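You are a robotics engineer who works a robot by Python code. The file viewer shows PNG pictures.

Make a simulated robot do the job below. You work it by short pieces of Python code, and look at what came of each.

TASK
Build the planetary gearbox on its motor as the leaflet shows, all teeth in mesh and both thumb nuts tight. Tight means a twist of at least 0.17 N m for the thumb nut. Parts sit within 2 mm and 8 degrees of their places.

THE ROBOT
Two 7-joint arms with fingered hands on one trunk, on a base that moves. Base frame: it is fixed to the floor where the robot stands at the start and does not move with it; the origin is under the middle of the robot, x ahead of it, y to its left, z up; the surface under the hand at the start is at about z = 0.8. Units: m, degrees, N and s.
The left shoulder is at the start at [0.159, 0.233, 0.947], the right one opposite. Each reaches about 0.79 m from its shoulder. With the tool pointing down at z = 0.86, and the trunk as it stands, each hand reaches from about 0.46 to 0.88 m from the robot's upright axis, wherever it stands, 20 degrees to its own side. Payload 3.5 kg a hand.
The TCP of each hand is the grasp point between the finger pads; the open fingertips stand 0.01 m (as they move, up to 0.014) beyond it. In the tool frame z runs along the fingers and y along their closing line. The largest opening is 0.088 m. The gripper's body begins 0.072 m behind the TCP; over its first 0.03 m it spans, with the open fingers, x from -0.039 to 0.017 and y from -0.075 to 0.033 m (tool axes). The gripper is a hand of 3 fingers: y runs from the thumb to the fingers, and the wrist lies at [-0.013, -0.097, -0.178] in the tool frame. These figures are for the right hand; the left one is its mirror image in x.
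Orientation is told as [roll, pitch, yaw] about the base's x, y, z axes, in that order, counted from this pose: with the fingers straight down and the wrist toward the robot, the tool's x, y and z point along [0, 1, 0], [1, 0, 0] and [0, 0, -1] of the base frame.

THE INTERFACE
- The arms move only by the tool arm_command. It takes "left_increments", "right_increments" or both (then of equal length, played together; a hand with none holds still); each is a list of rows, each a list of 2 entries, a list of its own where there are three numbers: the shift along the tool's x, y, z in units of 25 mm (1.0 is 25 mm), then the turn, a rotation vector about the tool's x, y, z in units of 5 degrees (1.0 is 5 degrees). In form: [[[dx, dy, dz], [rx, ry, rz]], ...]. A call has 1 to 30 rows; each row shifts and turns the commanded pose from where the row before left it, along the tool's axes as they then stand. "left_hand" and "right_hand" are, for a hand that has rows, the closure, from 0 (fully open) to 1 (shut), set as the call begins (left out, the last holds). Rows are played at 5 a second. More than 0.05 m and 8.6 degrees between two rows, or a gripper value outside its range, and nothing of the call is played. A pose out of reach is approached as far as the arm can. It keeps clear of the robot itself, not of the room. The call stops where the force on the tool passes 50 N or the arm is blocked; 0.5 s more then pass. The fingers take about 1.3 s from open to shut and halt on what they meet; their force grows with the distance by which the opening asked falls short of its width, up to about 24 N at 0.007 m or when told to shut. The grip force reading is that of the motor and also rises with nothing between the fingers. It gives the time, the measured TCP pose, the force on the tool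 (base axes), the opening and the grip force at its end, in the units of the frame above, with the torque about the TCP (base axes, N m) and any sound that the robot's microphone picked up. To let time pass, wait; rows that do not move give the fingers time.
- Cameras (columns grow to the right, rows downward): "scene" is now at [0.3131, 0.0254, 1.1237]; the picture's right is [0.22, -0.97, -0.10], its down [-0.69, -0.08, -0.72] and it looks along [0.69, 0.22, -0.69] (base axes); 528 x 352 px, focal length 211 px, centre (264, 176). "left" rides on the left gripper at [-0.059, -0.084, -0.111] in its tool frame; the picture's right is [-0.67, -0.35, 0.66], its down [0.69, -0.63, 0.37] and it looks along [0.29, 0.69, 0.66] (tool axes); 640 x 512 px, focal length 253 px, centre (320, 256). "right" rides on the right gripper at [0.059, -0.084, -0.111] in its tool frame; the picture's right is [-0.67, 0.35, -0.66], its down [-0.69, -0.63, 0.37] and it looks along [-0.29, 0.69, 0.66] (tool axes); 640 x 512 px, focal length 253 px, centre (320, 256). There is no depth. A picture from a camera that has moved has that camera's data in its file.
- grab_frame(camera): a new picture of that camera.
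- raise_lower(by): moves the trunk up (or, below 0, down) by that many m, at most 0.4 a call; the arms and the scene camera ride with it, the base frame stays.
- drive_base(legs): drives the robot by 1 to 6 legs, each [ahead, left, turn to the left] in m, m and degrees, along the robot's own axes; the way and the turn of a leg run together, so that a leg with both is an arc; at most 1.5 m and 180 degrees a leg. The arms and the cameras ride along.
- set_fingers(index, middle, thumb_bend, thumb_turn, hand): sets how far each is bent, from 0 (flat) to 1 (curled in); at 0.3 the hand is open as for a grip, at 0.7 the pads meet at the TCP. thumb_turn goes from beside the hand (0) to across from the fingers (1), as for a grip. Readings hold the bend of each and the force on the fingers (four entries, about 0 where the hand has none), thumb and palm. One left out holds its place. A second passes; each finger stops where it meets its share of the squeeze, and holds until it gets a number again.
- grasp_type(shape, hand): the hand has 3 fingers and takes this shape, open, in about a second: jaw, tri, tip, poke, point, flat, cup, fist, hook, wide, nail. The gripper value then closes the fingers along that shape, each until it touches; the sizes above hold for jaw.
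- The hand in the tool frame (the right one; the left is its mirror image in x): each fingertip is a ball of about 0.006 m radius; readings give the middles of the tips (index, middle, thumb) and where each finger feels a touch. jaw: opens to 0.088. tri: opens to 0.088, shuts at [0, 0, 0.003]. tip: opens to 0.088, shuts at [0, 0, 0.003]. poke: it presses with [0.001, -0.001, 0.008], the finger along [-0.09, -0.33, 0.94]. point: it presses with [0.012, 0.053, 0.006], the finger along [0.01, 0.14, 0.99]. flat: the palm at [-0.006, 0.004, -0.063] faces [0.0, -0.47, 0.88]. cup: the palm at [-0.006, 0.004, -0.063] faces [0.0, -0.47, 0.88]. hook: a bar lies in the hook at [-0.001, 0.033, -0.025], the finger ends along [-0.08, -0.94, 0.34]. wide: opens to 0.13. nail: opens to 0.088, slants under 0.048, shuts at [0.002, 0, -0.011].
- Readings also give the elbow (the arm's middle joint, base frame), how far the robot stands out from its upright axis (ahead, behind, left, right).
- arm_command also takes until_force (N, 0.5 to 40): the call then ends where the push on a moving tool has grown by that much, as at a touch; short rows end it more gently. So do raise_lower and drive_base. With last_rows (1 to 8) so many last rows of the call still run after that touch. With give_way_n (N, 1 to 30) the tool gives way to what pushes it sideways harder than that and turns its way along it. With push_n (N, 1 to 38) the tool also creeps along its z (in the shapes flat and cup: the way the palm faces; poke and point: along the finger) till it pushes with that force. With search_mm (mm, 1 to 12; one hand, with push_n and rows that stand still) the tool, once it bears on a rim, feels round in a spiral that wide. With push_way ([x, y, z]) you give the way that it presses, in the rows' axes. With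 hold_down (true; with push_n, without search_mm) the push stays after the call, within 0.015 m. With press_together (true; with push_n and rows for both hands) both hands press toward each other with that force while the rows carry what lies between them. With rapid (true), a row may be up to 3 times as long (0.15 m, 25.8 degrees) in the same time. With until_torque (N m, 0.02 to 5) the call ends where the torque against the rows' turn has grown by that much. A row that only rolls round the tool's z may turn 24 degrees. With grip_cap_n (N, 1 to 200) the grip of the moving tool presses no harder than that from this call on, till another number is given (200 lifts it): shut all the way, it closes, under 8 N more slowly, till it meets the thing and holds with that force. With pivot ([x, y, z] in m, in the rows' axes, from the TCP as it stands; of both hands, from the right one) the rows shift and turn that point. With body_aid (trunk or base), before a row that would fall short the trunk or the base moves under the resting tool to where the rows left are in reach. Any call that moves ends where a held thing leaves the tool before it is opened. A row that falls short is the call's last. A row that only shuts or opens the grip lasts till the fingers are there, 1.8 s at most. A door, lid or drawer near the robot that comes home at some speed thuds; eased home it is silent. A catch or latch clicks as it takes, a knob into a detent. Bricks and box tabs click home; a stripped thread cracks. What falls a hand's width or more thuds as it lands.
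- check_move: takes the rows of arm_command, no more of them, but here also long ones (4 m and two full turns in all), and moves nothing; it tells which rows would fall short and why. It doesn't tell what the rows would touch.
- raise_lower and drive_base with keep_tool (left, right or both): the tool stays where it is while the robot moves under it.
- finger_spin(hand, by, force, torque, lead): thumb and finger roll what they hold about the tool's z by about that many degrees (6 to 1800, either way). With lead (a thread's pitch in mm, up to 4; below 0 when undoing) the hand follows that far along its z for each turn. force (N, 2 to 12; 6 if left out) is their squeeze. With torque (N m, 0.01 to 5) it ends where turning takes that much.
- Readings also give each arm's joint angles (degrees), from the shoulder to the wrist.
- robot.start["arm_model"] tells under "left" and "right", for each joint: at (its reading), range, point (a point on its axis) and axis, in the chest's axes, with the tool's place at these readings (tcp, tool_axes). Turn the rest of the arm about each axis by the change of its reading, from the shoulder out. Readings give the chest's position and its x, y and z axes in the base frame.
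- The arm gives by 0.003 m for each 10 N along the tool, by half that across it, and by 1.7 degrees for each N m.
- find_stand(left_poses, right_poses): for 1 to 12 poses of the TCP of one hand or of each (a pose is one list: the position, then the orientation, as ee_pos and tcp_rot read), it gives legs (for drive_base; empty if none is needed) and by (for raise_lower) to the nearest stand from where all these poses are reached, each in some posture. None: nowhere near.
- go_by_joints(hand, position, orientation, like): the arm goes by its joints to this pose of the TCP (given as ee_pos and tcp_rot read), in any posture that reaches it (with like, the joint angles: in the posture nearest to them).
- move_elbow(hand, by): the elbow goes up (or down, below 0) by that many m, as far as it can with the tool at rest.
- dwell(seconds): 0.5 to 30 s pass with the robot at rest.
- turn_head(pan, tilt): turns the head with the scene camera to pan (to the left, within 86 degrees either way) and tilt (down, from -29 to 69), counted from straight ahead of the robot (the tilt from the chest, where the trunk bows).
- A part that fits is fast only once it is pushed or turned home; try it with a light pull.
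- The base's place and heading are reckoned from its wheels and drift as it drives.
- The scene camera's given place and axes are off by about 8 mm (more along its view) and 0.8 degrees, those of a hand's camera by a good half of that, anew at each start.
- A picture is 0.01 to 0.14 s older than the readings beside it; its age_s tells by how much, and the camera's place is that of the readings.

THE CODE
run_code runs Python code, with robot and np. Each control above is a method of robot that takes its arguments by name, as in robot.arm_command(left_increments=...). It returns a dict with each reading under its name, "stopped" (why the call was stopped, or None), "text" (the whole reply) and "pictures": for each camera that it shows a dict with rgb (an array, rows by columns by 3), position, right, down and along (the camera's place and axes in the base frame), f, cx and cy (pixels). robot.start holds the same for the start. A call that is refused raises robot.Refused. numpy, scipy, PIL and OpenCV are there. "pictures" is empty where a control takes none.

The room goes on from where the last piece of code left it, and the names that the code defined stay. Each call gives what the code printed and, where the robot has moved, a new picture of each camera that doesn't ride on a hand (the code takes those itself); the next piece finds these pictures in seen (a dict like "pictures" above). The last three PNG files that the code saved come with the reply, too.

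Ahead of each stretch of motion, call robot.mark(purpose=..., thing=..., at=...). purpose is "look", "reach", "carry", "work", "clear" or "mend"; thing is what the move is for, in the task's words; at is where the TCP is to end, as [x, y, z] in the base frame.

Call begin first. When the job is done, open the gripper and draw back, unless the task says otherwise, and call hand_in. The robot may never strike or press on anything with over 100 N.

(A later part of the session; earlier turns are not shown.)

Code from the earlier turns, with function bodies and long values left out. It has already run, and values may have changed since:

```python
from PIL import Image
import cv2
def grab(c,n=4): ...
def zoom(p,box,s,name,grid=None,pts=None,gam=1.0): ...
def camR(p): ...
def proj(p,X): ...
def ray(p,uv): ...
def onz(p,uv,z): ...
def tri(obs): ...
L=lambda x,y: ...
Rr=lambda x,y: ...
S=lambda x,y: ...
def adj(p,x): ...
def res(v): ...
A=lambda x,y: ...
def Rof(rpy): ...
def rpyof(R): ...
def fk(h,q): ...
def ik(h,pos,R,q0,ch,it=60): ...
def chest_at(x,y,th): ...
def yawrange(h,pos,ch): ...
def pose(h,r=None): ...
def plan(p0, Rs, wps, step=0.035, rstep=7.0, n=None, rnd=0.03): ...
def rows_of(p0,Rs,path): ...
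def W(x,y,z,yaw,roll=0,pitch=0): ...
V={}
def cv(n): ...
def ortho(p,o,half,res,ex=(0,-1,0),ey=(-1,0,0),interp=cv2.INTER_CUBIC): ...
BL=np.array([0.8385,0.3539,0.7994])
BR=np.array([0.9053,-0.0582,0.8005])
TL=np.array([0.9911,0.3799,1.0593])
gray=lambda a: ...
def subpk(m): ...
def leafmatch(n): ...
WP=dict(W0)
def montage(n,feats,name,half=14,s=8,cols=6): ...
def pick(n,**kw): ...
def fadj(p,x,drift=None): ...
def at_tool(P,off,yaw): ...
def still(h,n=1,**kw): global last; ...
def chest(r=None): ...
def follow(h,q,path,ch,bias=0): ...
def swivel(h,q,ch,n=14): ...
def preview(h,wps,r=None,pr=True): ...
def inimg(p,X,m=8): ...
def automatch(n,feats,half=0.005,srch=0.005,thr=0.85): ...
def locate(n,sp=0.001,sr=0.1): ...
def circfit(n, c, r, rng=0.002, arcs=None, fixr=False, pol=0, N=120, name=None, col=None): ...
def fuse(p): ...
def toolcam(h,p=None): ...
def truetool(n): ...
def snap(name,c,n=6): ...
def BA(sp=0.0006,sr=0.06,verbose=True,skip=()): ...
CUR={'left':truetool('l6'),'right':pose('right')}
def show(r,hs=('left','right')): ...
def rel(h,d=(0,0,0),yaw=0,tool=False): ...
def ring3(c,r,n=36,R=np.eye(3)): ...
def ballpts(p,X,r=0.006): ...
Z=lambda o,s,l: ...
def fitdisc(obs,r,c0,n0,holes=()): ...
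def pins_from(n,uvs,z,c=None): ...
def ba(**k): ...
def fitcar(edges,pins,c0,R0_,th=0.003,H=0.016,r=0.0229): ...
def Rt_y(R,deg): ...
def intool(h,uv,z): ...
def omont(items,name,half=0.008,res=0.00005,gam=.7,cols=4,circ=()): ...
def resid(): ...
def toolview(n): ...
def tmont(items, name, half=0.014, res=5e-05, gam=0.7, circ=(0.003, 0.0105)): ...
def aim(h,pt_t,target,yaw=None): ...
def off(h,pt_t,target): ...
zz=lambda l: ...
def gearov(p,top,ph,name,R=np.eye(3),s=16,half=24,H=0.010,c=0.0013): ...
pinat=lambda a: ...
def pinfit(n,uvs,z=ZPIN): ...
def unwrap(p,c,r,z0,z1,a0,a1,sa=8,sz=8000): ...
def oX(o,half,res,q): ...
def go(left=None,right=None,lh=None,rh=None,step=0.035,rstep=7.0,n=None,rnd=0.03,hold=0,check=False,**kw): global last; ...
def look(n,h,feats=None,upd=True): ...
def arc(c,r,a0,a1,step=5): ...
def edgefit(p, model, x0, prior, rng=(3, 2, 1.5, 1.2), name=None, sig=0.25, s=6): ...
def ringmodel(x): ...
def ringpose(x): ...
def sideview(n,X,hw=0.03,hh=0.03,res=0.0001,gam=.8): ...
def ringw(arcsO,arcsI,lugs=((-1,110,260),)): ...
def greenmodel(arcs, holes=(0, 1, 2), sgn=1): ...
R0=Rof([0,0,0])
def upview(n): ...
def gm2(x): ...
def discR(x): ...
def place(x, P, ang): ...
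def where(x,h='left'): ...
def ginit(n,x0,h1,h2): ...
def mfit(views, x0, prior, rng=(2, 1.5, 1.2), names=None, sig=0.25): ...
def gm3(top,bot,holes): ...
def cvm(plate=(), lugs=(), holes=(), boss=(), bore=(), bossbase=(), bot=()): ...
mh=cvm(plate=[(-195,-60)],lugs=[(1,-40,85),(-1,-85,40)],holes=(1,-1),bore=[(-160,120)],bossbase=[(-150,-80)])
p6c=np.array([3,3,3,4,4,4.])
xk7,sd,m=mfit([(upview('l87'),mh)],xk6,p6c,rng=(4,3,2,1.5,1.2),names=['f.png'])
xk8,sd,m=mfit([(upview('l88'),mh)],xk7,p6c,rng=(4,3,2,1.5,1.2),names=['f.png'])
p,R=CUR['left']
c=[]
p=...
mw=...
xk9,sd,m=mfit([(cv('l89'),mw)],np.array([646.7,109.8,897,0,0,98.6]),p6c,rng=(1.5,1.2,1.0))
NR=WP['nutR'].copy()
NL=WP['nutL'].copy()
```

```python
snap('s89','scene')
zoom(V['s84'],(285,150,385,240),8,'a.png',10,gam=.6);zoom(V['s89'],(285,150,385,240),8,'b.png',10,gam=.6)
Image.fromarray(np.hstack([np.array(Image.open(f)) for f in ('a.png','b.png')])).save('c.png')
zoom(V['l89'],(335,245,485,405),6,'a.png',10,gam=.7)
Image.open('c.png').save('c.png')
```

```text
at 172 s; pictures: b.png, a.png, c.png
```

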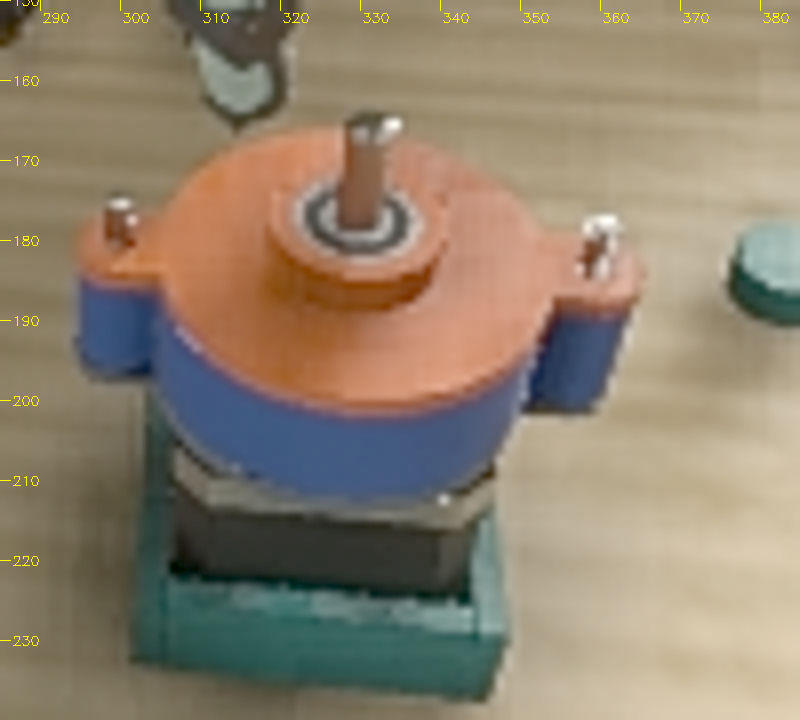

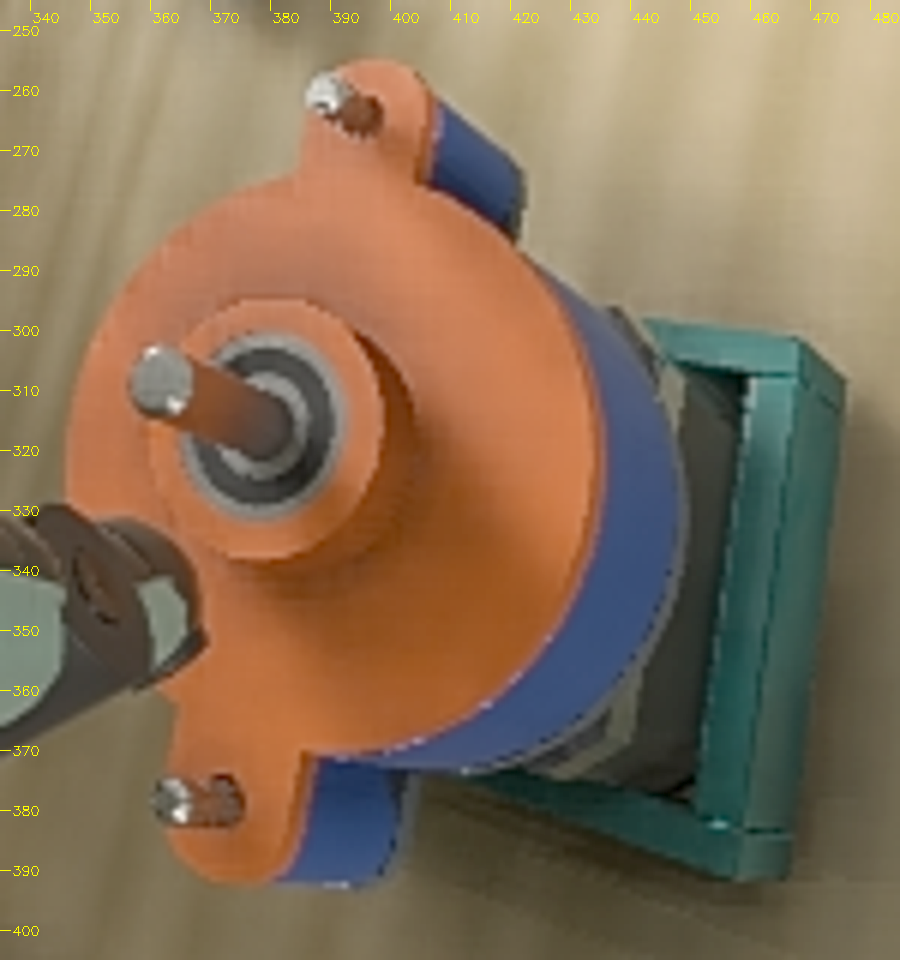

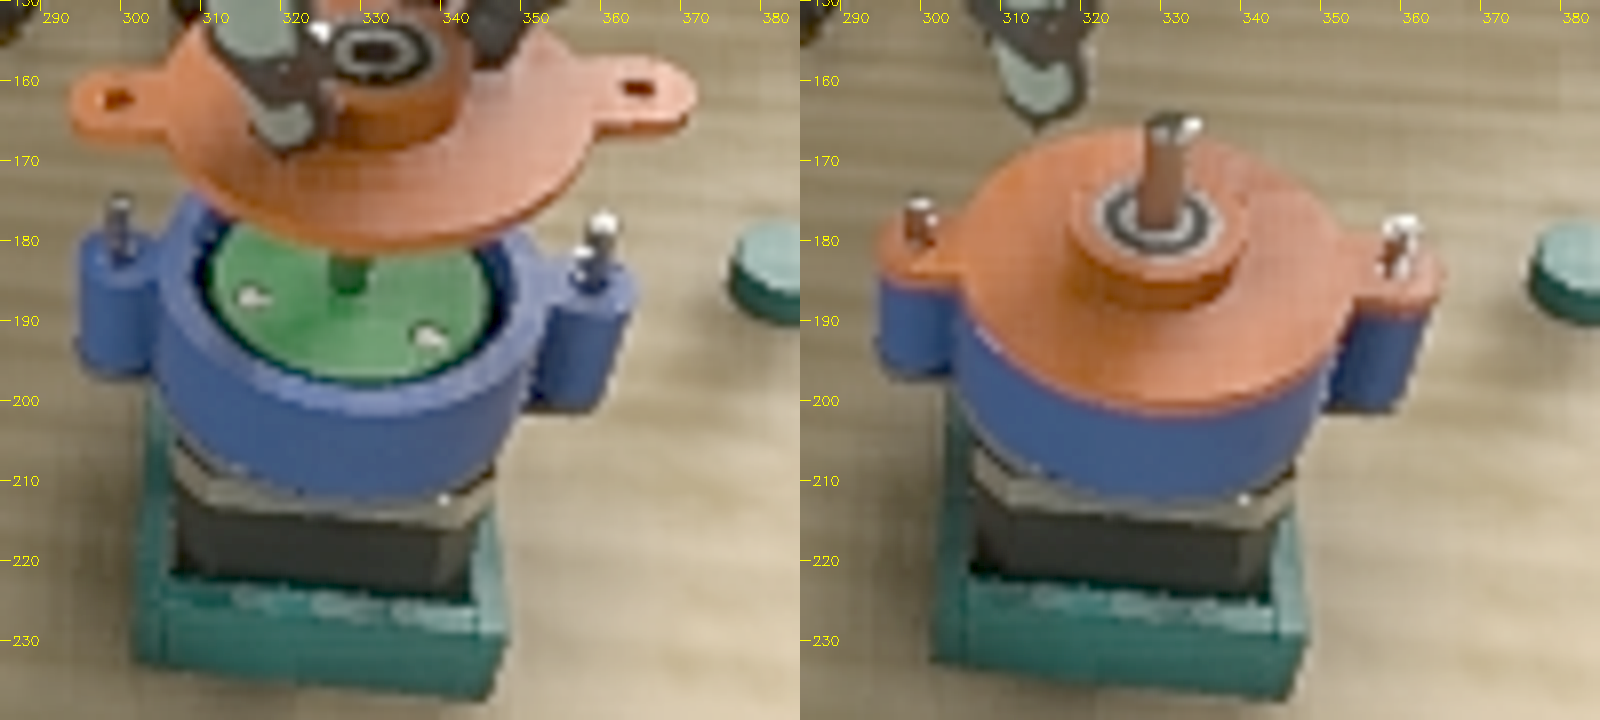

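```python
print('studs',onz(cv('l89'),(363.3,378.3),0.9084),onz(cv('l89'),(389.2,260.5),0.9084))
omont([('l14',NR),('l13',NR),('l14',NL),('l13',NL)],'a.png',half=0.016,res=0.00008,gam=.5,cols=4,circ=(0.012,))
def flute(p,c,arcs,N=12):
    # silhouette radius vs angle on the far side of the head's top
    im=cv2.GaussianBlur(p['rgb'].astype(np.float32).sum(2),(0,0),0.4);th=np.radians(np.concatenate([np.arange(a,b,1.5) for a,b in arcs]));U=np.stack([np.cos(th),np.sin(th),0*th],1)
    t=np.linspace(0.0095,0.0145,51);uv=(proj(p,c+U[:,None]*t[None,:,None])-.5).astype(np.float32);S=cv2.remap(im,uv[...,0],uv[...,1],cv2.INTER_CUBIC)
    r=t[2:-2][(S[:,4:]-S[:,:-4]).argmax(1)]
    out=[]
    for n in (8,9,10,11,12,14):
        A=np.stack([np.ones_like(th),np.cos(th),np.sin(th),np.cos(n*th),np.sin(n*th)],1);k=np.linalg.lstsq(A,r,rcond=None)[0]
        out.append((n,round(float(np.hypot(*k[3:])*1000),2),round(float((np.degrees(np.arctan2(k[4],k[3]))+180)/n%(360/n)),1),round(float(k[0]*1000),1)))
    return out
for n in ('l14','l13'):
    for X in (NR,NL):
        az=np.degrees(np.arctan2(*(X-cv(n)['position'])[1::-1]));print(n,round(az),flute(cv(n),X-[0,0,0.001],[(az-75,az+75)]))
```

```text
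studs [0.6406 0.1506 0.9084] [0.6525 0.0694 0.9084]
l14 -13 [(8, 0.16, 11.9, 11.9), (9, 0.12, 7.7, 11.8), (10, 0.2, 26.9, 11.8), (11, 0.56, 21.9, 12.0), (12, 0.66, 18.8, 11.7), (14, 0.03, 15.7, 11.8)]
l14 18 [(8, 0.14, 10.6, 11.8), (9, 0.15, 10.5, 11.8), (10, 0.08, 28.7, 11.8), (11, 0.41, 28.1, 11.8), (12, 0.6, 27.3, 11.9), (14, 0.2, 1.5, 11.9)]
l13 -15 [(8, 0.21, 7.9, 11.9), (9, 0.18, 1.7, 11.8), (10, 0.3, 26.9, 11.8), (11, 0.59, 20.5, 12.0), (12, 0.6, 17.0, 11.7), (14, 0.08, 24.3, 11.8)]
l13 18 [(8, 0.19, 8.3, 11.7), (9, 0.15, 9.9, 11.8), (10, 0.17, 26.8, 11.8), (11, 0.53, 26.9, 11.7), (12, 0.67, 26.2, 11.8), (14, 0.08, 0.3, 11.8)]
at 172 s; pictures: a.png
```

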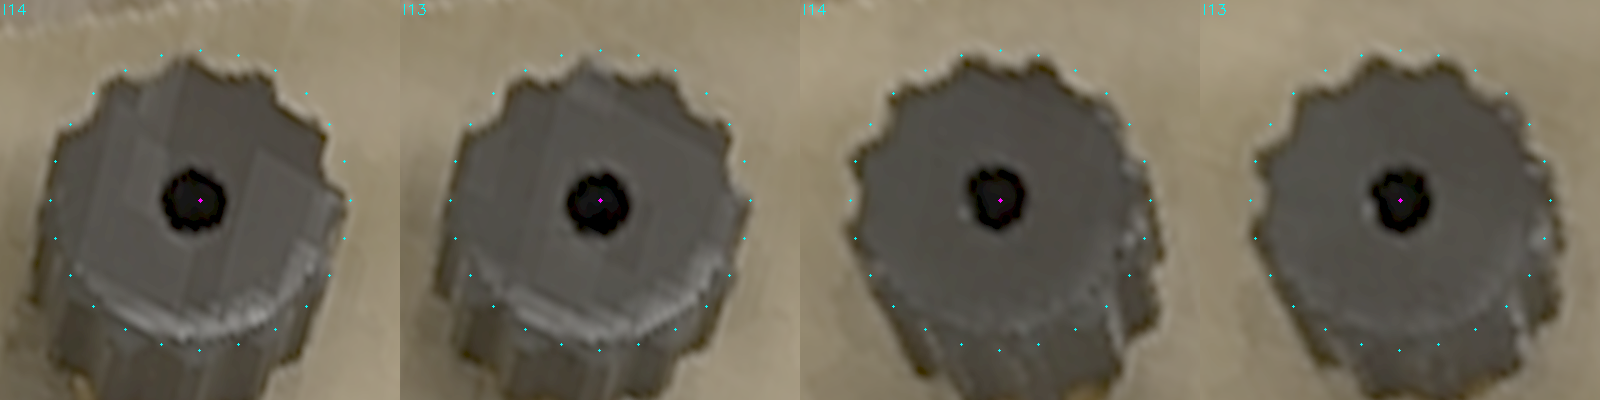

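```python
SL=np.array([0.6405,0.1503,0.9084]);SR=np.array([0.6525,0.0692,0.9084])
w1=[W(0.72,0.135,0.945,-10),W(0.805,0.158,0.885,15),W(NR[0],NR[1],0.862,17.5),W(NR[0],NR[1],0.838,17.5)]
go(left=w1+[W(NR[0],NR[1],0.828,17.5),W(NR[0],NR[1],0.87,17.5),W(0.70,0.08,0.94,17),W(SR[0],SR[1],0.93,17),W(SR[0],SR[1],0.912,17),W(SR[0],SR[1],0.912,-30)],check=True,step=0.048,rstep=8.4)
```

```text
[0.72  0.135 0.945] [  0.   0. -10.] q [128.  51. -71.  95. 109. -96.  88.] elbow [0.496 0.415 1.066]
[0.805 0.158 0.885] [ 0.  0. 15.] q [126.  40. -80.  75. 100. -98. 102.] elbow [0.522 0.365 1.041]
[0.8188 0.1603 0.862 ] [ 0.  0. 18.] q [124.  38. -81.  72.  98. -96. 103.] elbow [0.527 0.357 1.028]
[0.8188 0.1603 0.838 ] [ 0.  0. 18.] q [122.  38. -82.  73.  95. -94. 104.] elbow [0.529 0.359 1.017]
[0.8188 0.1603 0.828 ] [ 0.  0. 18.] q [121.  38. -82.  73.  94. -93. 104.] elbow [0.53  0.36  1.012]
[0.8188 0.1603 0.87  ] [ 0.  0. 18.] q [125.  38. -81.  71.  99. -97. 102.] elbow [0.526 0.356 1.032]
[0.7  0.08 0.94] [ 0.  0. 17.] q [ 141.   38.  -83.   90.  118. -111.  127.] elbow [0.5   0.333 1.109]
[0.6525 0.0692 0.93  ] [ 0.  0. 17.] q [ 144.   39.  -85.  100.  121. -111.  137.] elbow [0.491 0.333 1.125]
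[0.6525 0.0692 0.912 ] [ 0.  0. 17.] q [ 142.   38.  -86.  101.  119. -110.  138.] elbow [0.495 0.334 1.117]
[0.6525 0.0692 0.912 ] [  0.   0. -30.] q [122.  47. -64. 107. 106. -93.  82.] elbow [0.511 0.403 1.034]
every row is in reach
left fingertips at the last pose, as now bent (base frame): [[0.674, 0.049, 0.908], [0.681, 0.061, 0.907], [0.628, 0.084, 0.909]]
at 172 s; pictures: scene
```

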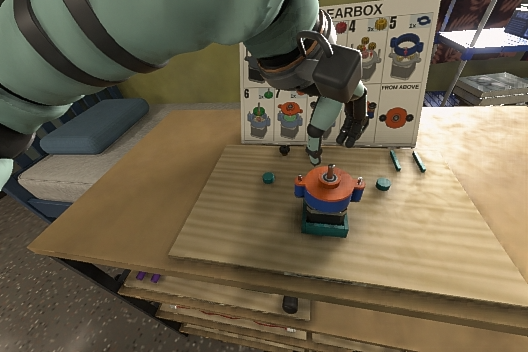

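```python
robot.mark(purpose='reach',thing='thumb nut',at=[NR[0],NR[1],0.828])
last=robot.grasp_type(shape='tip',hand='left')
go(left=[W(0.72,0.135,0.95,-22),W(0.808,0.158,0.89,-13),W(NR[0],NR[1],0.862,-12.5),W(NR[0],NR[1],0.838,-12.5)],lh=0.55,rnd=0.02,step=0.03,hold=2)
look('l90','left',feats=['nutL','puck'])
zoom(V['l90'],(290,250,410,370),8,'a.png',10,gam=.5)
```

```text
t 176.3 stopped: None
left [0.8192, 0.1607, 0.8371] [0.3, -0.2, -12.7] F [0.3, -0.1, 0.2] M [-0.02, 0.01, -0.04] w 0.0394 grip 0.1 [0.0, 0.1, 0.1, 0.0, 0.0, 0.0] tips [[-0.0004, 0.0266, 0.0032], [0.0072, -0.0032, -0.0394], [0.0003, -0.0257, 0.0035]] elbow z 0.981
   left_mean force : [0.0, -0.16, -0.1]
   right_mean force : [0.14, -0.31, -0.21]
l90 n 21 dpos(base,mm) [-0.07 -0.59 -0.57] drot deg [ 0.01 -0.01 -0.02] sd [0.16 0.18 0.13] rms 0.49
l90 20 ['nutL'] 
 true [0.8193 0.1598 0.8362] [  0.22  -0.12 -12.77] minus CUR mm [ 0.58 -0.45 -1.77] [ 0.22 -0.12 -0.27]
at 176 s; pictures: scene, l90.png, a.png
```

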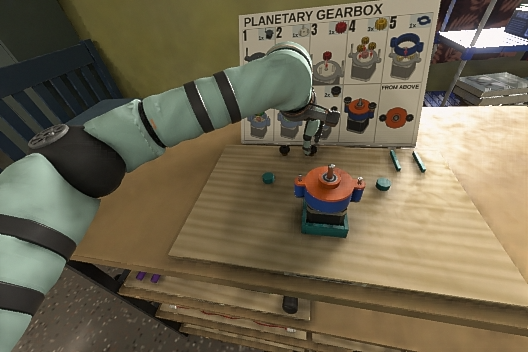

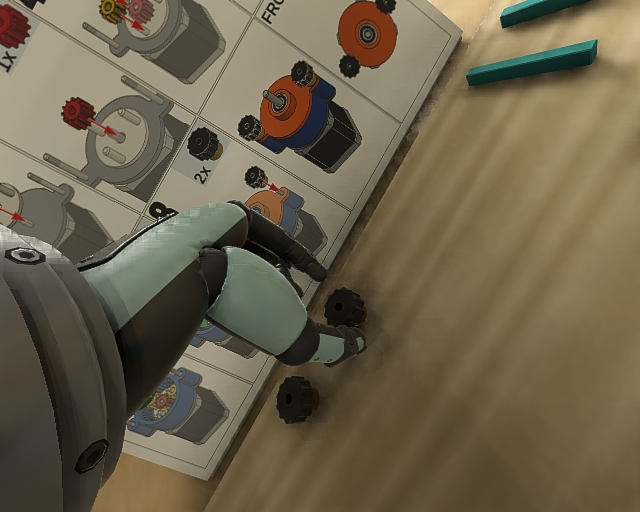

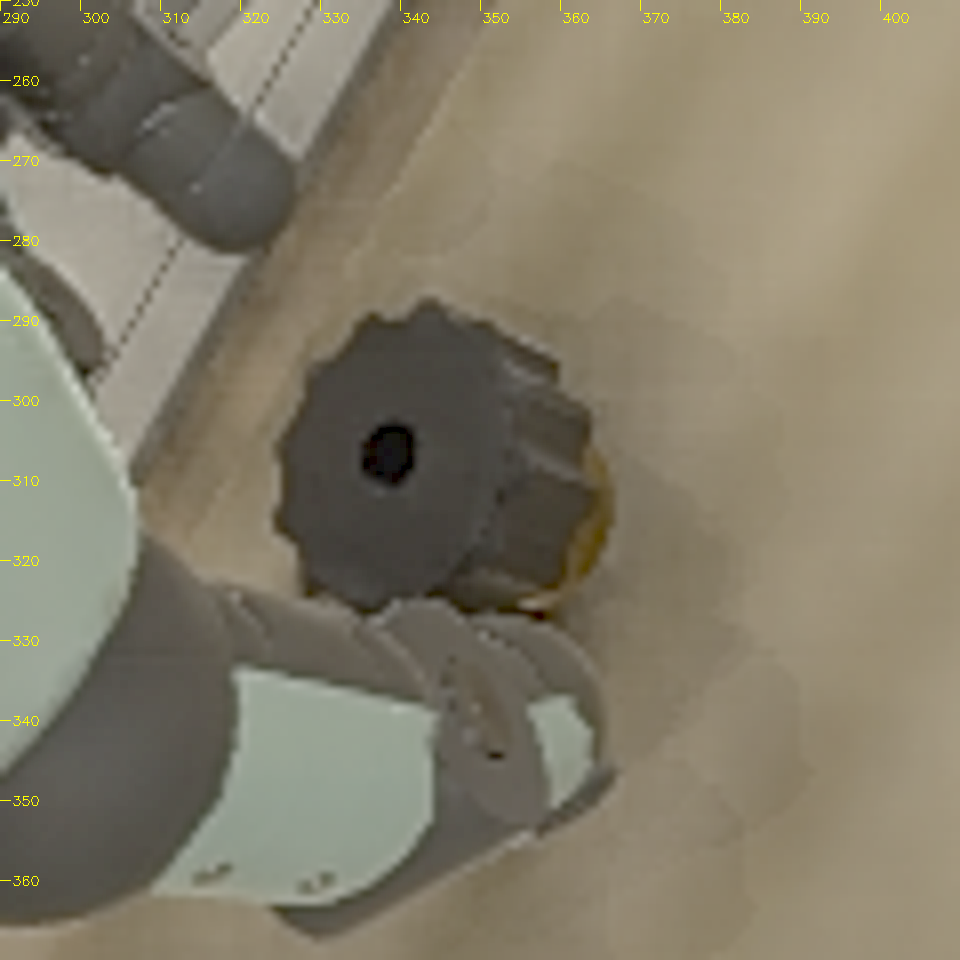

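```python
q=onz(upview('l90'),(338.4,306.7),0.8291-CUR['left'][0][2]);print(q, onz(cv('l90'),(338.4,306.7),0.8291))
tmont([('l90',R0.T@q)],'a.png',half=0.016,res=0.00005,gam=.45,circ=(0.011,0.0123))
nR=onz(cv('l90'),(338.4,306.7),0.8291)
go(left=[at_tool([nR[0],nR[1],0.8277],(0,0.0008,0),-12.5)],step=0.005,hold=1)
look('l91','left',feats=['nutL','puck'])
zoom(V['l91'],(290,250,410,370),8,'b.png',10,gam=.5)
off('left',np.array([0,0.0008,0]),nR)
```

```text
[-0.0008  0.0004 -0.0071] [0.8187 0.1604 0.8291]
t 177.4 stopped: None
left [0.8179, 0.1609, 0.8285] [0.1, -0.1, -12.3] F [-0.5, 0.0, 1.1] M [0.0, 0.0, 0.01] w 0.0394 grip 0.1 [0.1, 0.0, 0.0, 0.0, 0.0, 0.1] tips [[-0.0004, 0.0266, 0.0032], [0.0072, -0.0032, -0.0394], [0.0003, -0.0257, 0.0035]] elbow z 0.9811
l91 n 18 dpos(base,mm) [ 0.63 -0.44 -0.05] drot deg [-0.    0.02  0.  ] sd [0.16 0.19 0.14] rms 0.48
l91 17 ['nutL'] 
 true [0.8191 0.1608 0.8284] [  0.27  -0.13 -12.28] minus CUR mm [1.16 0.17 0.75] [ 0.27 -0.13  0.22]
offset mm [ 1.16  0.18 -0.65]
at 177 s; pictures: scene, a.png, l91.png, b.png
```

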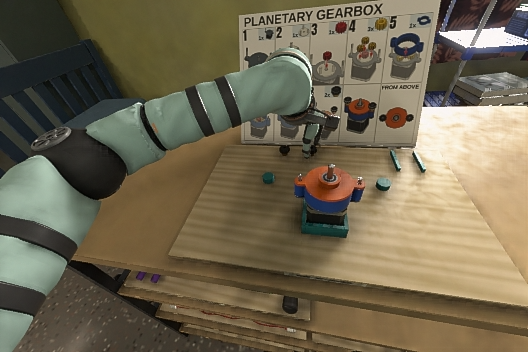

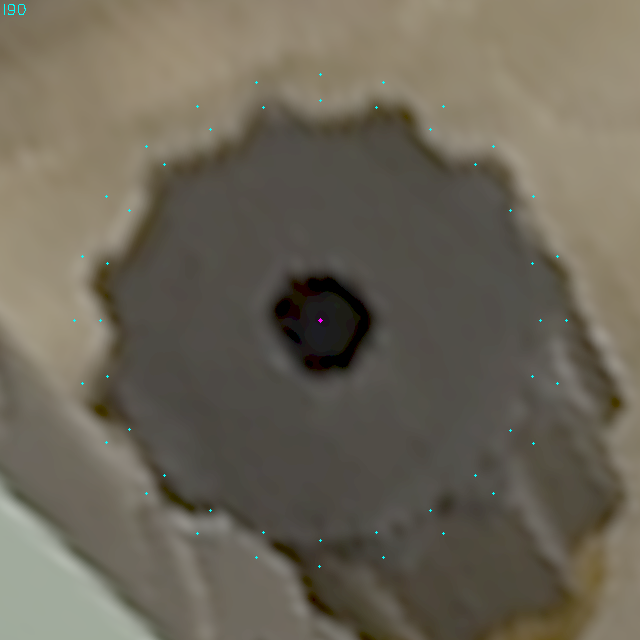

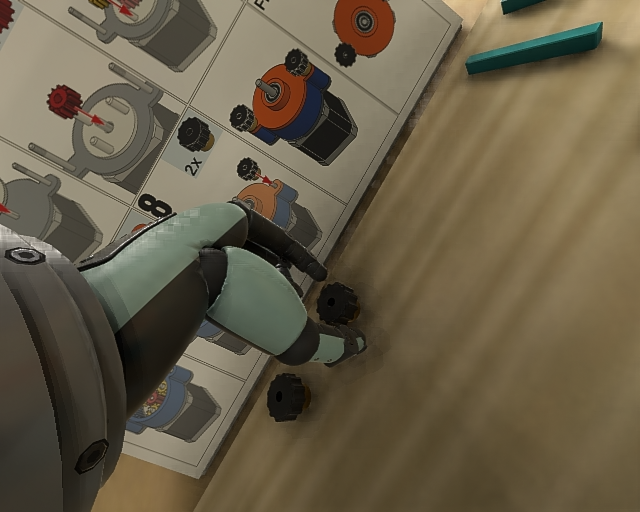

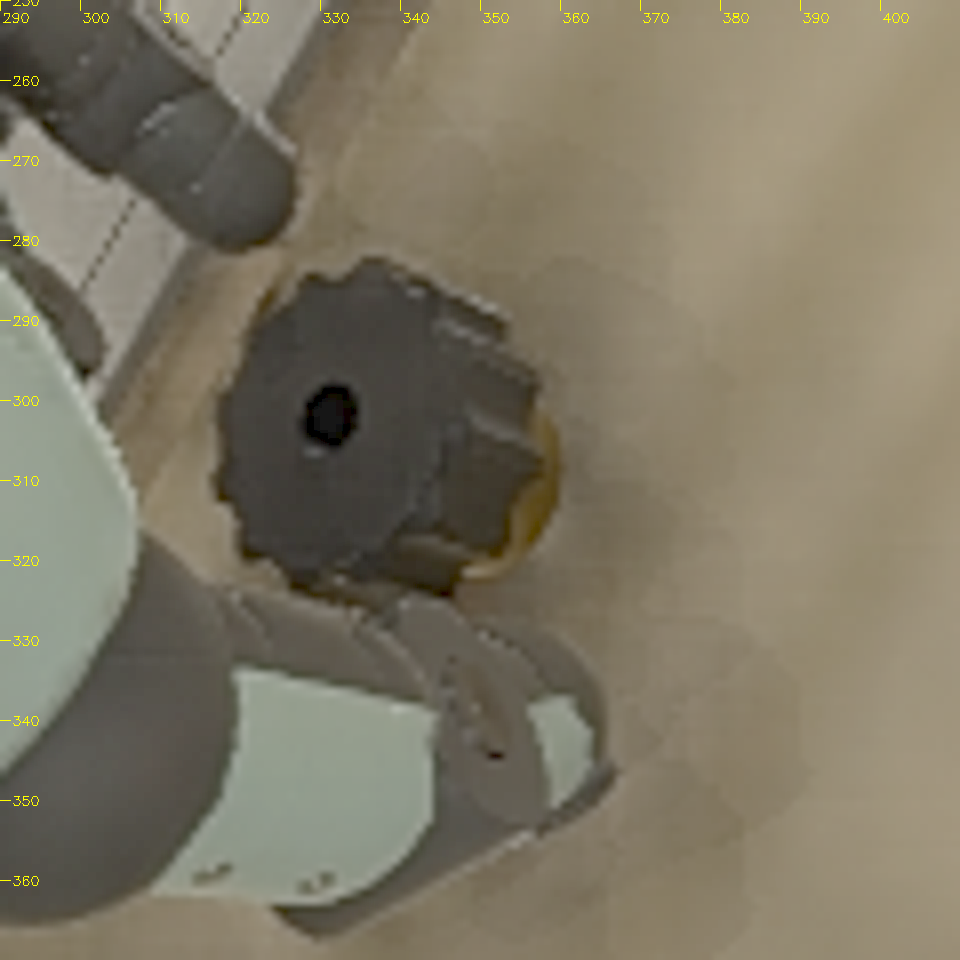

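```python
still('left',1,left_hand=1.0,grip_cap_n=6)
snap('l92','left');zoom(V['l92'],(300,260,380,340),10,'a.png',10,gam=.45)
if 0.012<last['left_width']<0.027:
    robot.mark(purpose='carry',thing='thumb nut',at=[SR[0],SR[1],0.923])
    p,R=CUR['left']
    go(left=[(p+[0,0,0.012],R),W(0.805,0.15,0.88,-10)],step=0.015,rnd=0.008,hold=1)
    look('l93','left',feats=['nutL','puck']);zoom(V['l93'],(300,260,380,340),10,'b.png',10,gam=.45)
    Image.fromarray(np.hstack([np.array(Image.open(f)) for f in ('a.png','b.png')])).save('c.png')
```

```text
t 179.1 stopped: None
left [0.8179, 0.1609, 0.8285] [0.2, 0.0, -12.2] F [-0.4, -0.3, 0.2] M [-0.04, 0.0, 0.02] w 0.0186 grip 6.0 [5.7, 0.0, 0.0, 0.1, 5.7, 0.0] tips [[0.0005, 0.0154, 0.0024], [0.0077, -0.0035, -0.044], [-0.0002, -0.016, 0.0031]] elbow z 0.9811
   left_mean force : [-0.13, -0.09, 0.29]
   left_touch : [[0.0006, 0.0129, 0.0029], None, [-0.0002, -0.0123, 0.0033]]
   right_mean force : [-0.04, -0.01, 0.16]
t 180.7 stopped: None
left [0.8047, 0.1521, 0.8806] [-0.2, 0.2, -10.1] F [-0.3, -0.2, 0.0] M [-0.01, 0.02, -0.02] w 0.0185 grip 6.2 [5.6, 0.1, 0.1, 0.1, 5.6, 0.1] tips [[0.0005, 0.0154, 0.0024], [0.0073, -0.0019, -0.0494], [-0.0002, -0.016, 0.0031]] elbow z 1.0076
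   left_touch : [[0.0006, 0.0133, 0.0027], None, [-0.0006, -0.012, 0.0034]]
l93 n 29 dpos(base,mm) [ 0.55 -0.1  -0.68] drot deg [0.05 0.01 0.04] sd [0.19 0.21 0.14] rms 0.45
l93 28 ['nutL'] 
 true [0.805  0.1517 0.8804] [ -0.24   0.26 -10.11] minus CUR mm [0.03 1.71 0.45] [-0.24  0.26 -0.11]
at 181 s; pictures: scene, l93.png, b.png, c.png
```

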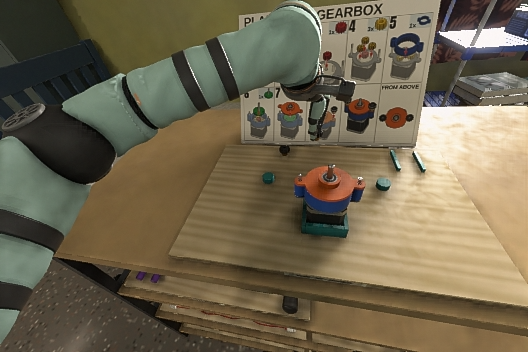

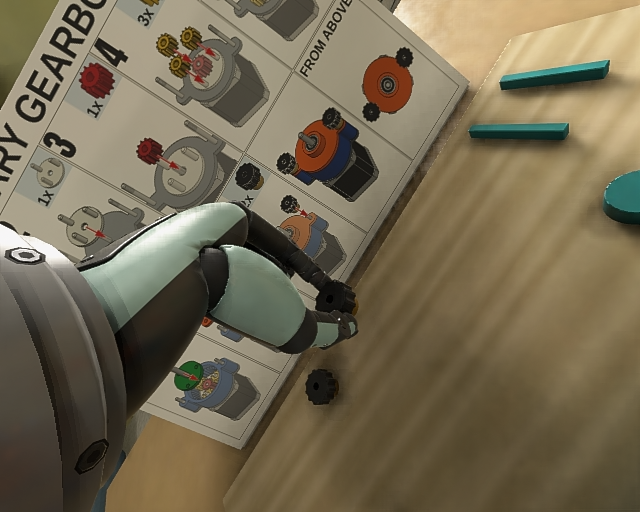

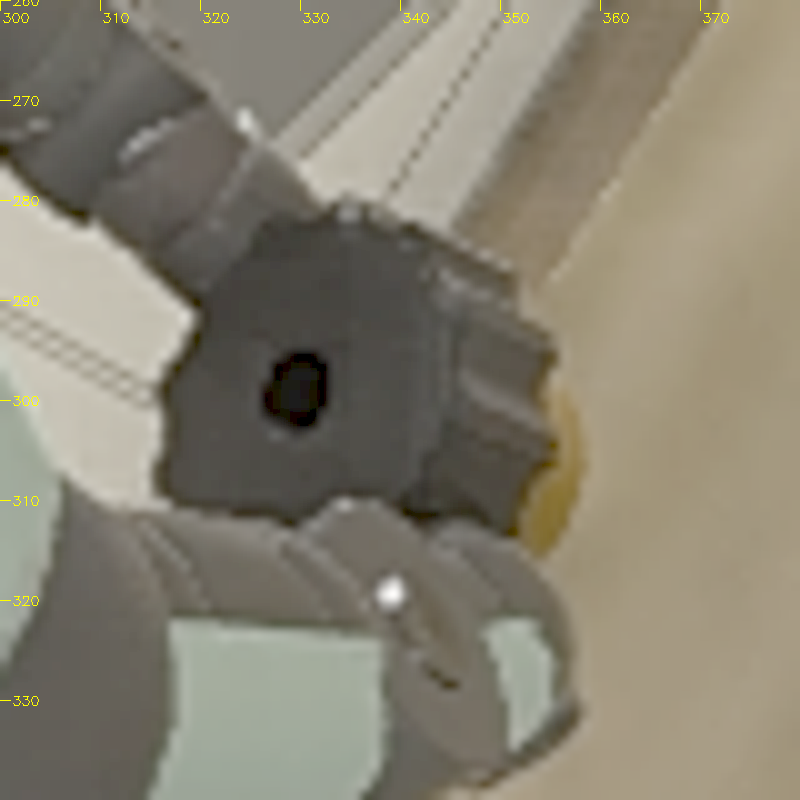

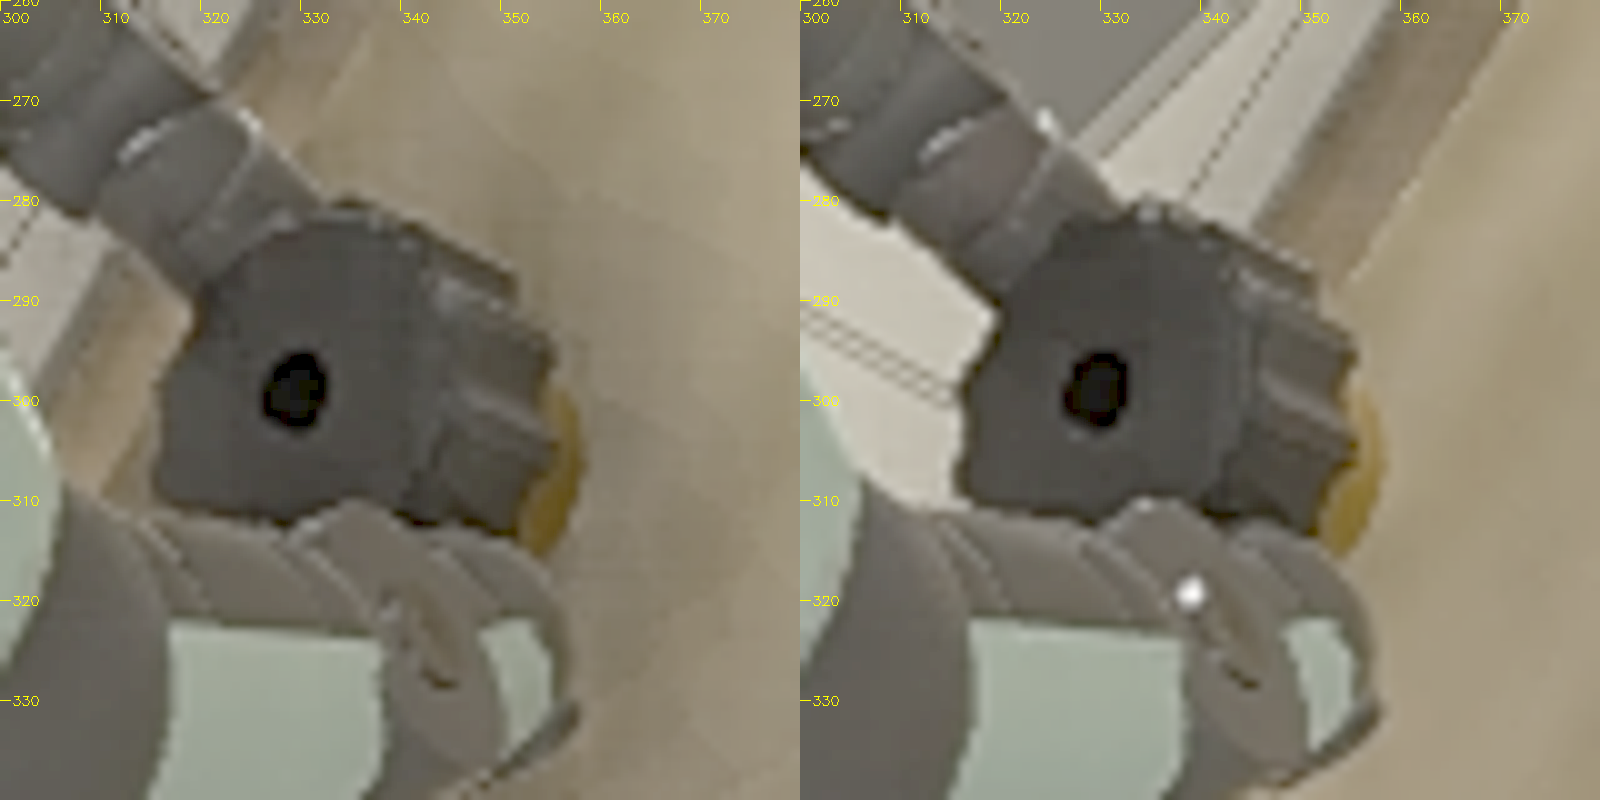

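```python
def holepx(n,uv0,r=6):
    im=V[n]['rgb'].astype(float).sum(2);x0,y0=int(uv0[0]),int(uv0[1]);a=im[y0-r:y0+r+1,x0-r:x0+r+1];bg=np.median(a);w=np.clip(bg*0.8-a,0,None)
    yy,xx=np.mgrid[y0-r:y0+r+1,x0-r:x0+r+1];return np.array([(w*xx).sum(),(w*yy).sum()])/w.sum()+.5
print(holepx('l91',(331,302)),holepx('l92',(329,299)),holepx('l93',(329,299)))
nt=onz(upview('l93'),holepx('l93',(329,299)),0.0007);print(nt)
nb_t=R0.T@(nt-[0,0,0.017])
tg=at_tool(SR+[0,0,0.0035],nb_t,10);print(tg[0])
go(left=[W(0.75,0.10,0.94,0),W(0.675,0.068,0.948,9),(tg[0]+[0,0,0.012],tg[1]),tg],rnd=0.015,step=0.03,hold=2)
look('l94','left',feats=['nutL','puck'])
print(holepx('l94',(329,299)));off('left',nb_t,SR)
zoom(V['l94'],(300,260,400,360),10,'a.png',10,gam=.5,pts=[proj(cv('l94'),SR-[0,0,d]) for d in (0,0.006,0.0115)])
snap('s94','scene');zoom(V['s94'],(325,140,385,200),14,'c.png',10,gam=.6)
```

```text
[331.3251 302.0789] [329.5647 299.146 ] [329.76   298.9887]
[ 0.0017 -0.0007  0.0007]
[0.6507 0.0696 0.9282]
t 183.2 stopped: None
left [0.6494, 0.0692, 0.9281] [-0.2, -0.3, 10.0] F [0.0, 0.0, -0.9] M [0.02, -0.01, 0.02] w 0.0185 grip 5.6 [5.5, 0.1, 0.0, 0.1, 5.7, 0.0] tips [[0.0005, 0.0154, 0.0024], [0.0073, -0.0019, -0.0494], [-0.0002, -0.016, 0.0031]] elbow z 1.1164
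   left_mean force : [0.3, 0.12, -0.56]
   left_touch : [[-0.0001, 0.013, 0.0037], None, [-0.0001, -0.0123, 0.0037]]
   right_mean force : [-0.01, -0.28, -0.26]
l94 n 49 dpos(base,mm) [ 0.15 -0.73  0.18] drot deg [ 0.04 -0.03 -0.  ] sd [0.35 0.32 0.3 ] rms 0.36
l94 48 ['puck'] 
 true [0.6497 0.0684 0.9287] [-0.16 -0.14  9.92] minus CUR mm [-1.02 -1.21  0.51] [-0.16 -0.14 -0.08]
[329.657  299.0684]
offset mm [-0.97 -1.25  4.01]
at 183 s; pictures: scene, a.png, s94.png, c.png
```

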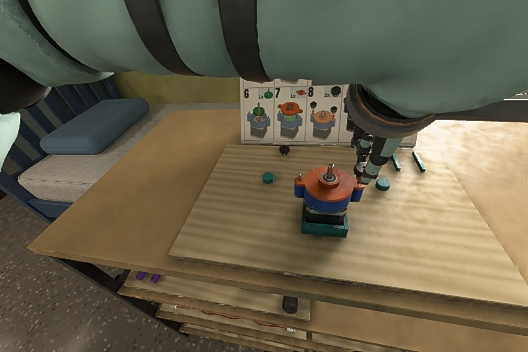

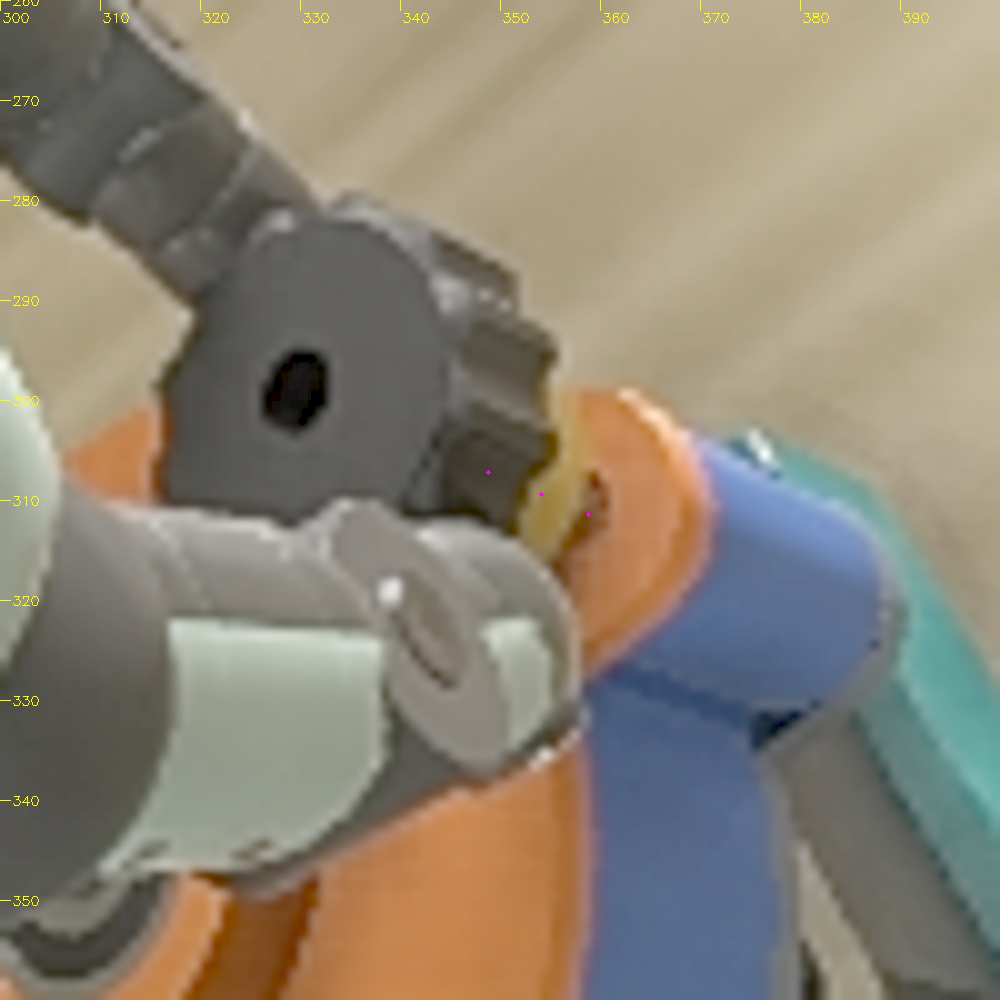

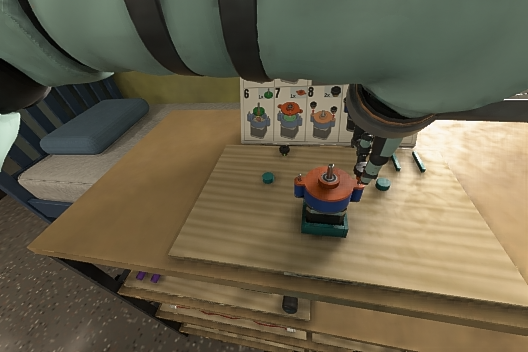

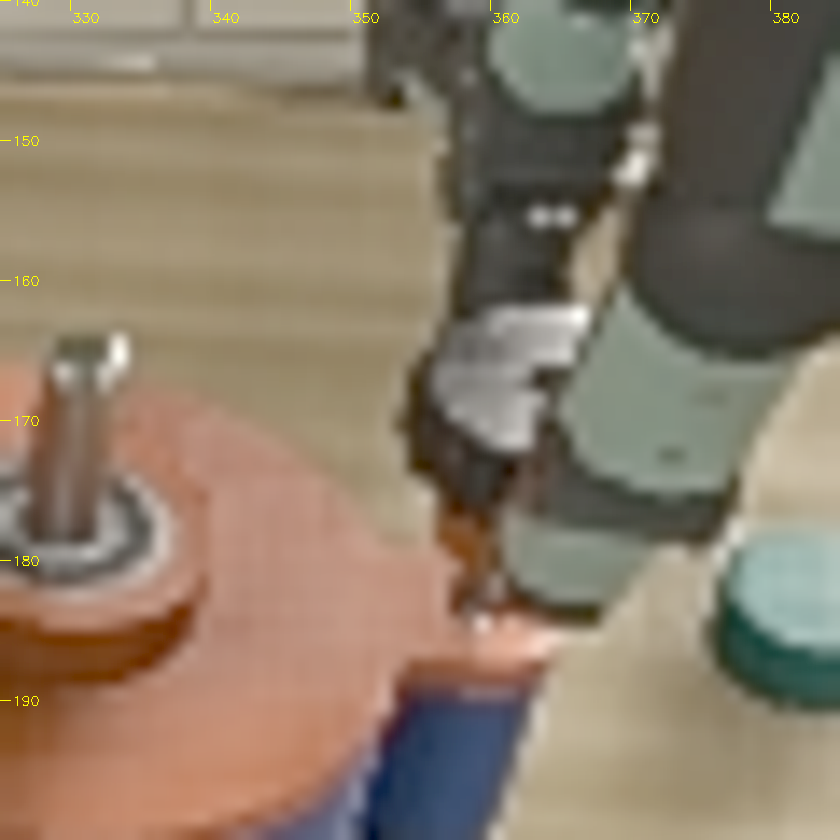

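```python
go(left=[rel('left',(0.0009,0.0011,-0.0025))],hold=2)
look('l95','left',feats=['nutL','puck'])
print(holepx('l95',(329,299)));off('left',nb_t,SR)
```

```text
t 183.9 stopped: None
left [0.6492, 0.0705, 0.9257] [-0.2, -0.2, 10.0] F [0.1, -0.5, -0.4] M [0.01, 0.02, -0.01] w 0.0185 grip 5.6 [5.6, 0.1, 0.0, 0.0, 5.6, 0.0] tips [[0.0005, 0.0154, 0.0024], [0.0073, -0.0019, -0.0494], [-0.0002, -0.016, 0.0031]] elbow z 1.1115
   left_mean force : [-0.91, 0.28, -0.15]
   left_touch : [[0.0005, 0.0128, 0.0023], None, [0.0002, -0.0124, 0.0027]]
   right_mean force : [0.18, -0.33, -0.03]
l95 n 50 dpos(base,mm) [ 0.84 -1.23 -0.14] drot deg [-0.04  0.02  0.  ] sd [0.36 0.36 0.29] rms 0.52
l95 49 ['puck'] 
 true [0.6505 0.0695 0.9254] [-0.16 -0.21  9.96] minus CUR mm [-0.1   0.04 -0.85] [-0.   -0.07  0.04]
[329.6504 299.0801]
offset mm [-0.15 -0.1   0.67]
at 184 s; pictures: scene, l95.png
```

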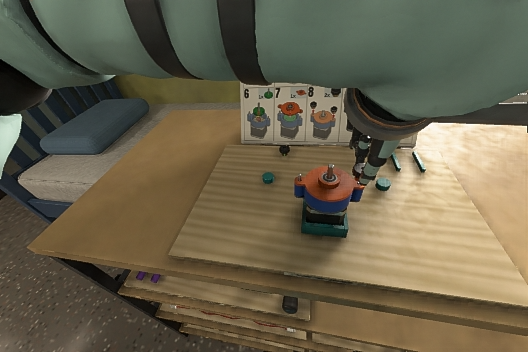

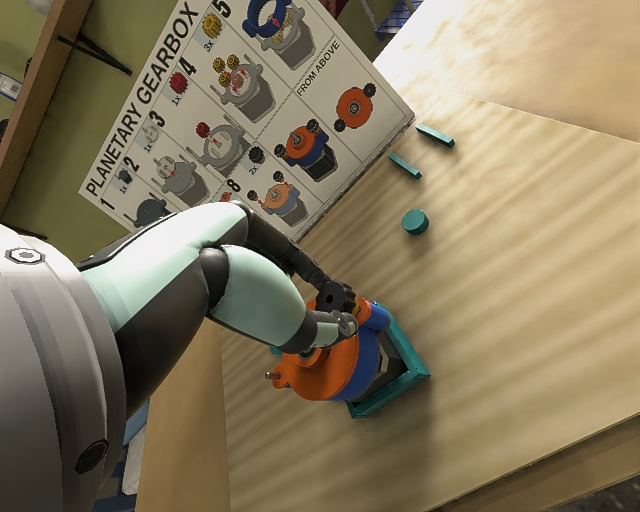

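```python
go(left=[rel('left',(0.0001,0.0001,-0.009))],step=0.001,hold=1,until_force=2)
look('l96','left',feats=['nutL','puck'])
print(holepx('l96',(329,299)));off('left',nb_t,SR)
zoom(V['l96'],(300,260,400,360),10,'a.png',10,gam=.5)
snap('s96','scene');zoom(V['s96'],(325,140,385,200),14,'c.png',10,gam=.6)
```

```text
t 186.3 stopped: stopped in row 10 (left hand): the force on the tool changed by as much as was asked; the commanded pose now lies on the row's line, as far along as the tool got
left [0.6509, 0.0702, 0.9204] [-0.2, -0.2, 10.1] F [0.9, 0.2, -0.2] M [-0.03, 0.0, 0.01] w 0.018 grip 5.6 [5.4, 0.1, 0.0, 0.0, 5.7, 0.0] tips [[0.0005, 0.0154, 0.0024], [0.0073, -0.0019, -0.0494], [-0.0002, -0.016, 0.0031]] elbow z 1.1114
   left_touch : [[0.0, 0.0131, 0.0031], None, [-0.0005, -0.0117, 0.0034]]
   stopped in row 10 (left hand) : the force on the tool changed by as much as was asked; the commanded pose now lies on the row's line, as far along as the tool got
 CUR from reading left
l96 n 51 dpos(base,mm) [ 0.41 -1.15 -0.31] drot deg [-0.    0.02 -0.01] sd [0.32 0.34 0.27] rms 0.46
l96 50 ['puck'] 
 true [0.6508 0.0687 0.9199] [-0.15 -0.17  9.99] minus CUR mm [-0.13 -1.49 -0.5 ] [ 0.05  0.03 -0.11]
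[329.1566 300.0307]
offset mm [ 0.15 -0.92 -4.8 ]
at 186 s; pictures: scene, a.png, s96.png, c.png
```

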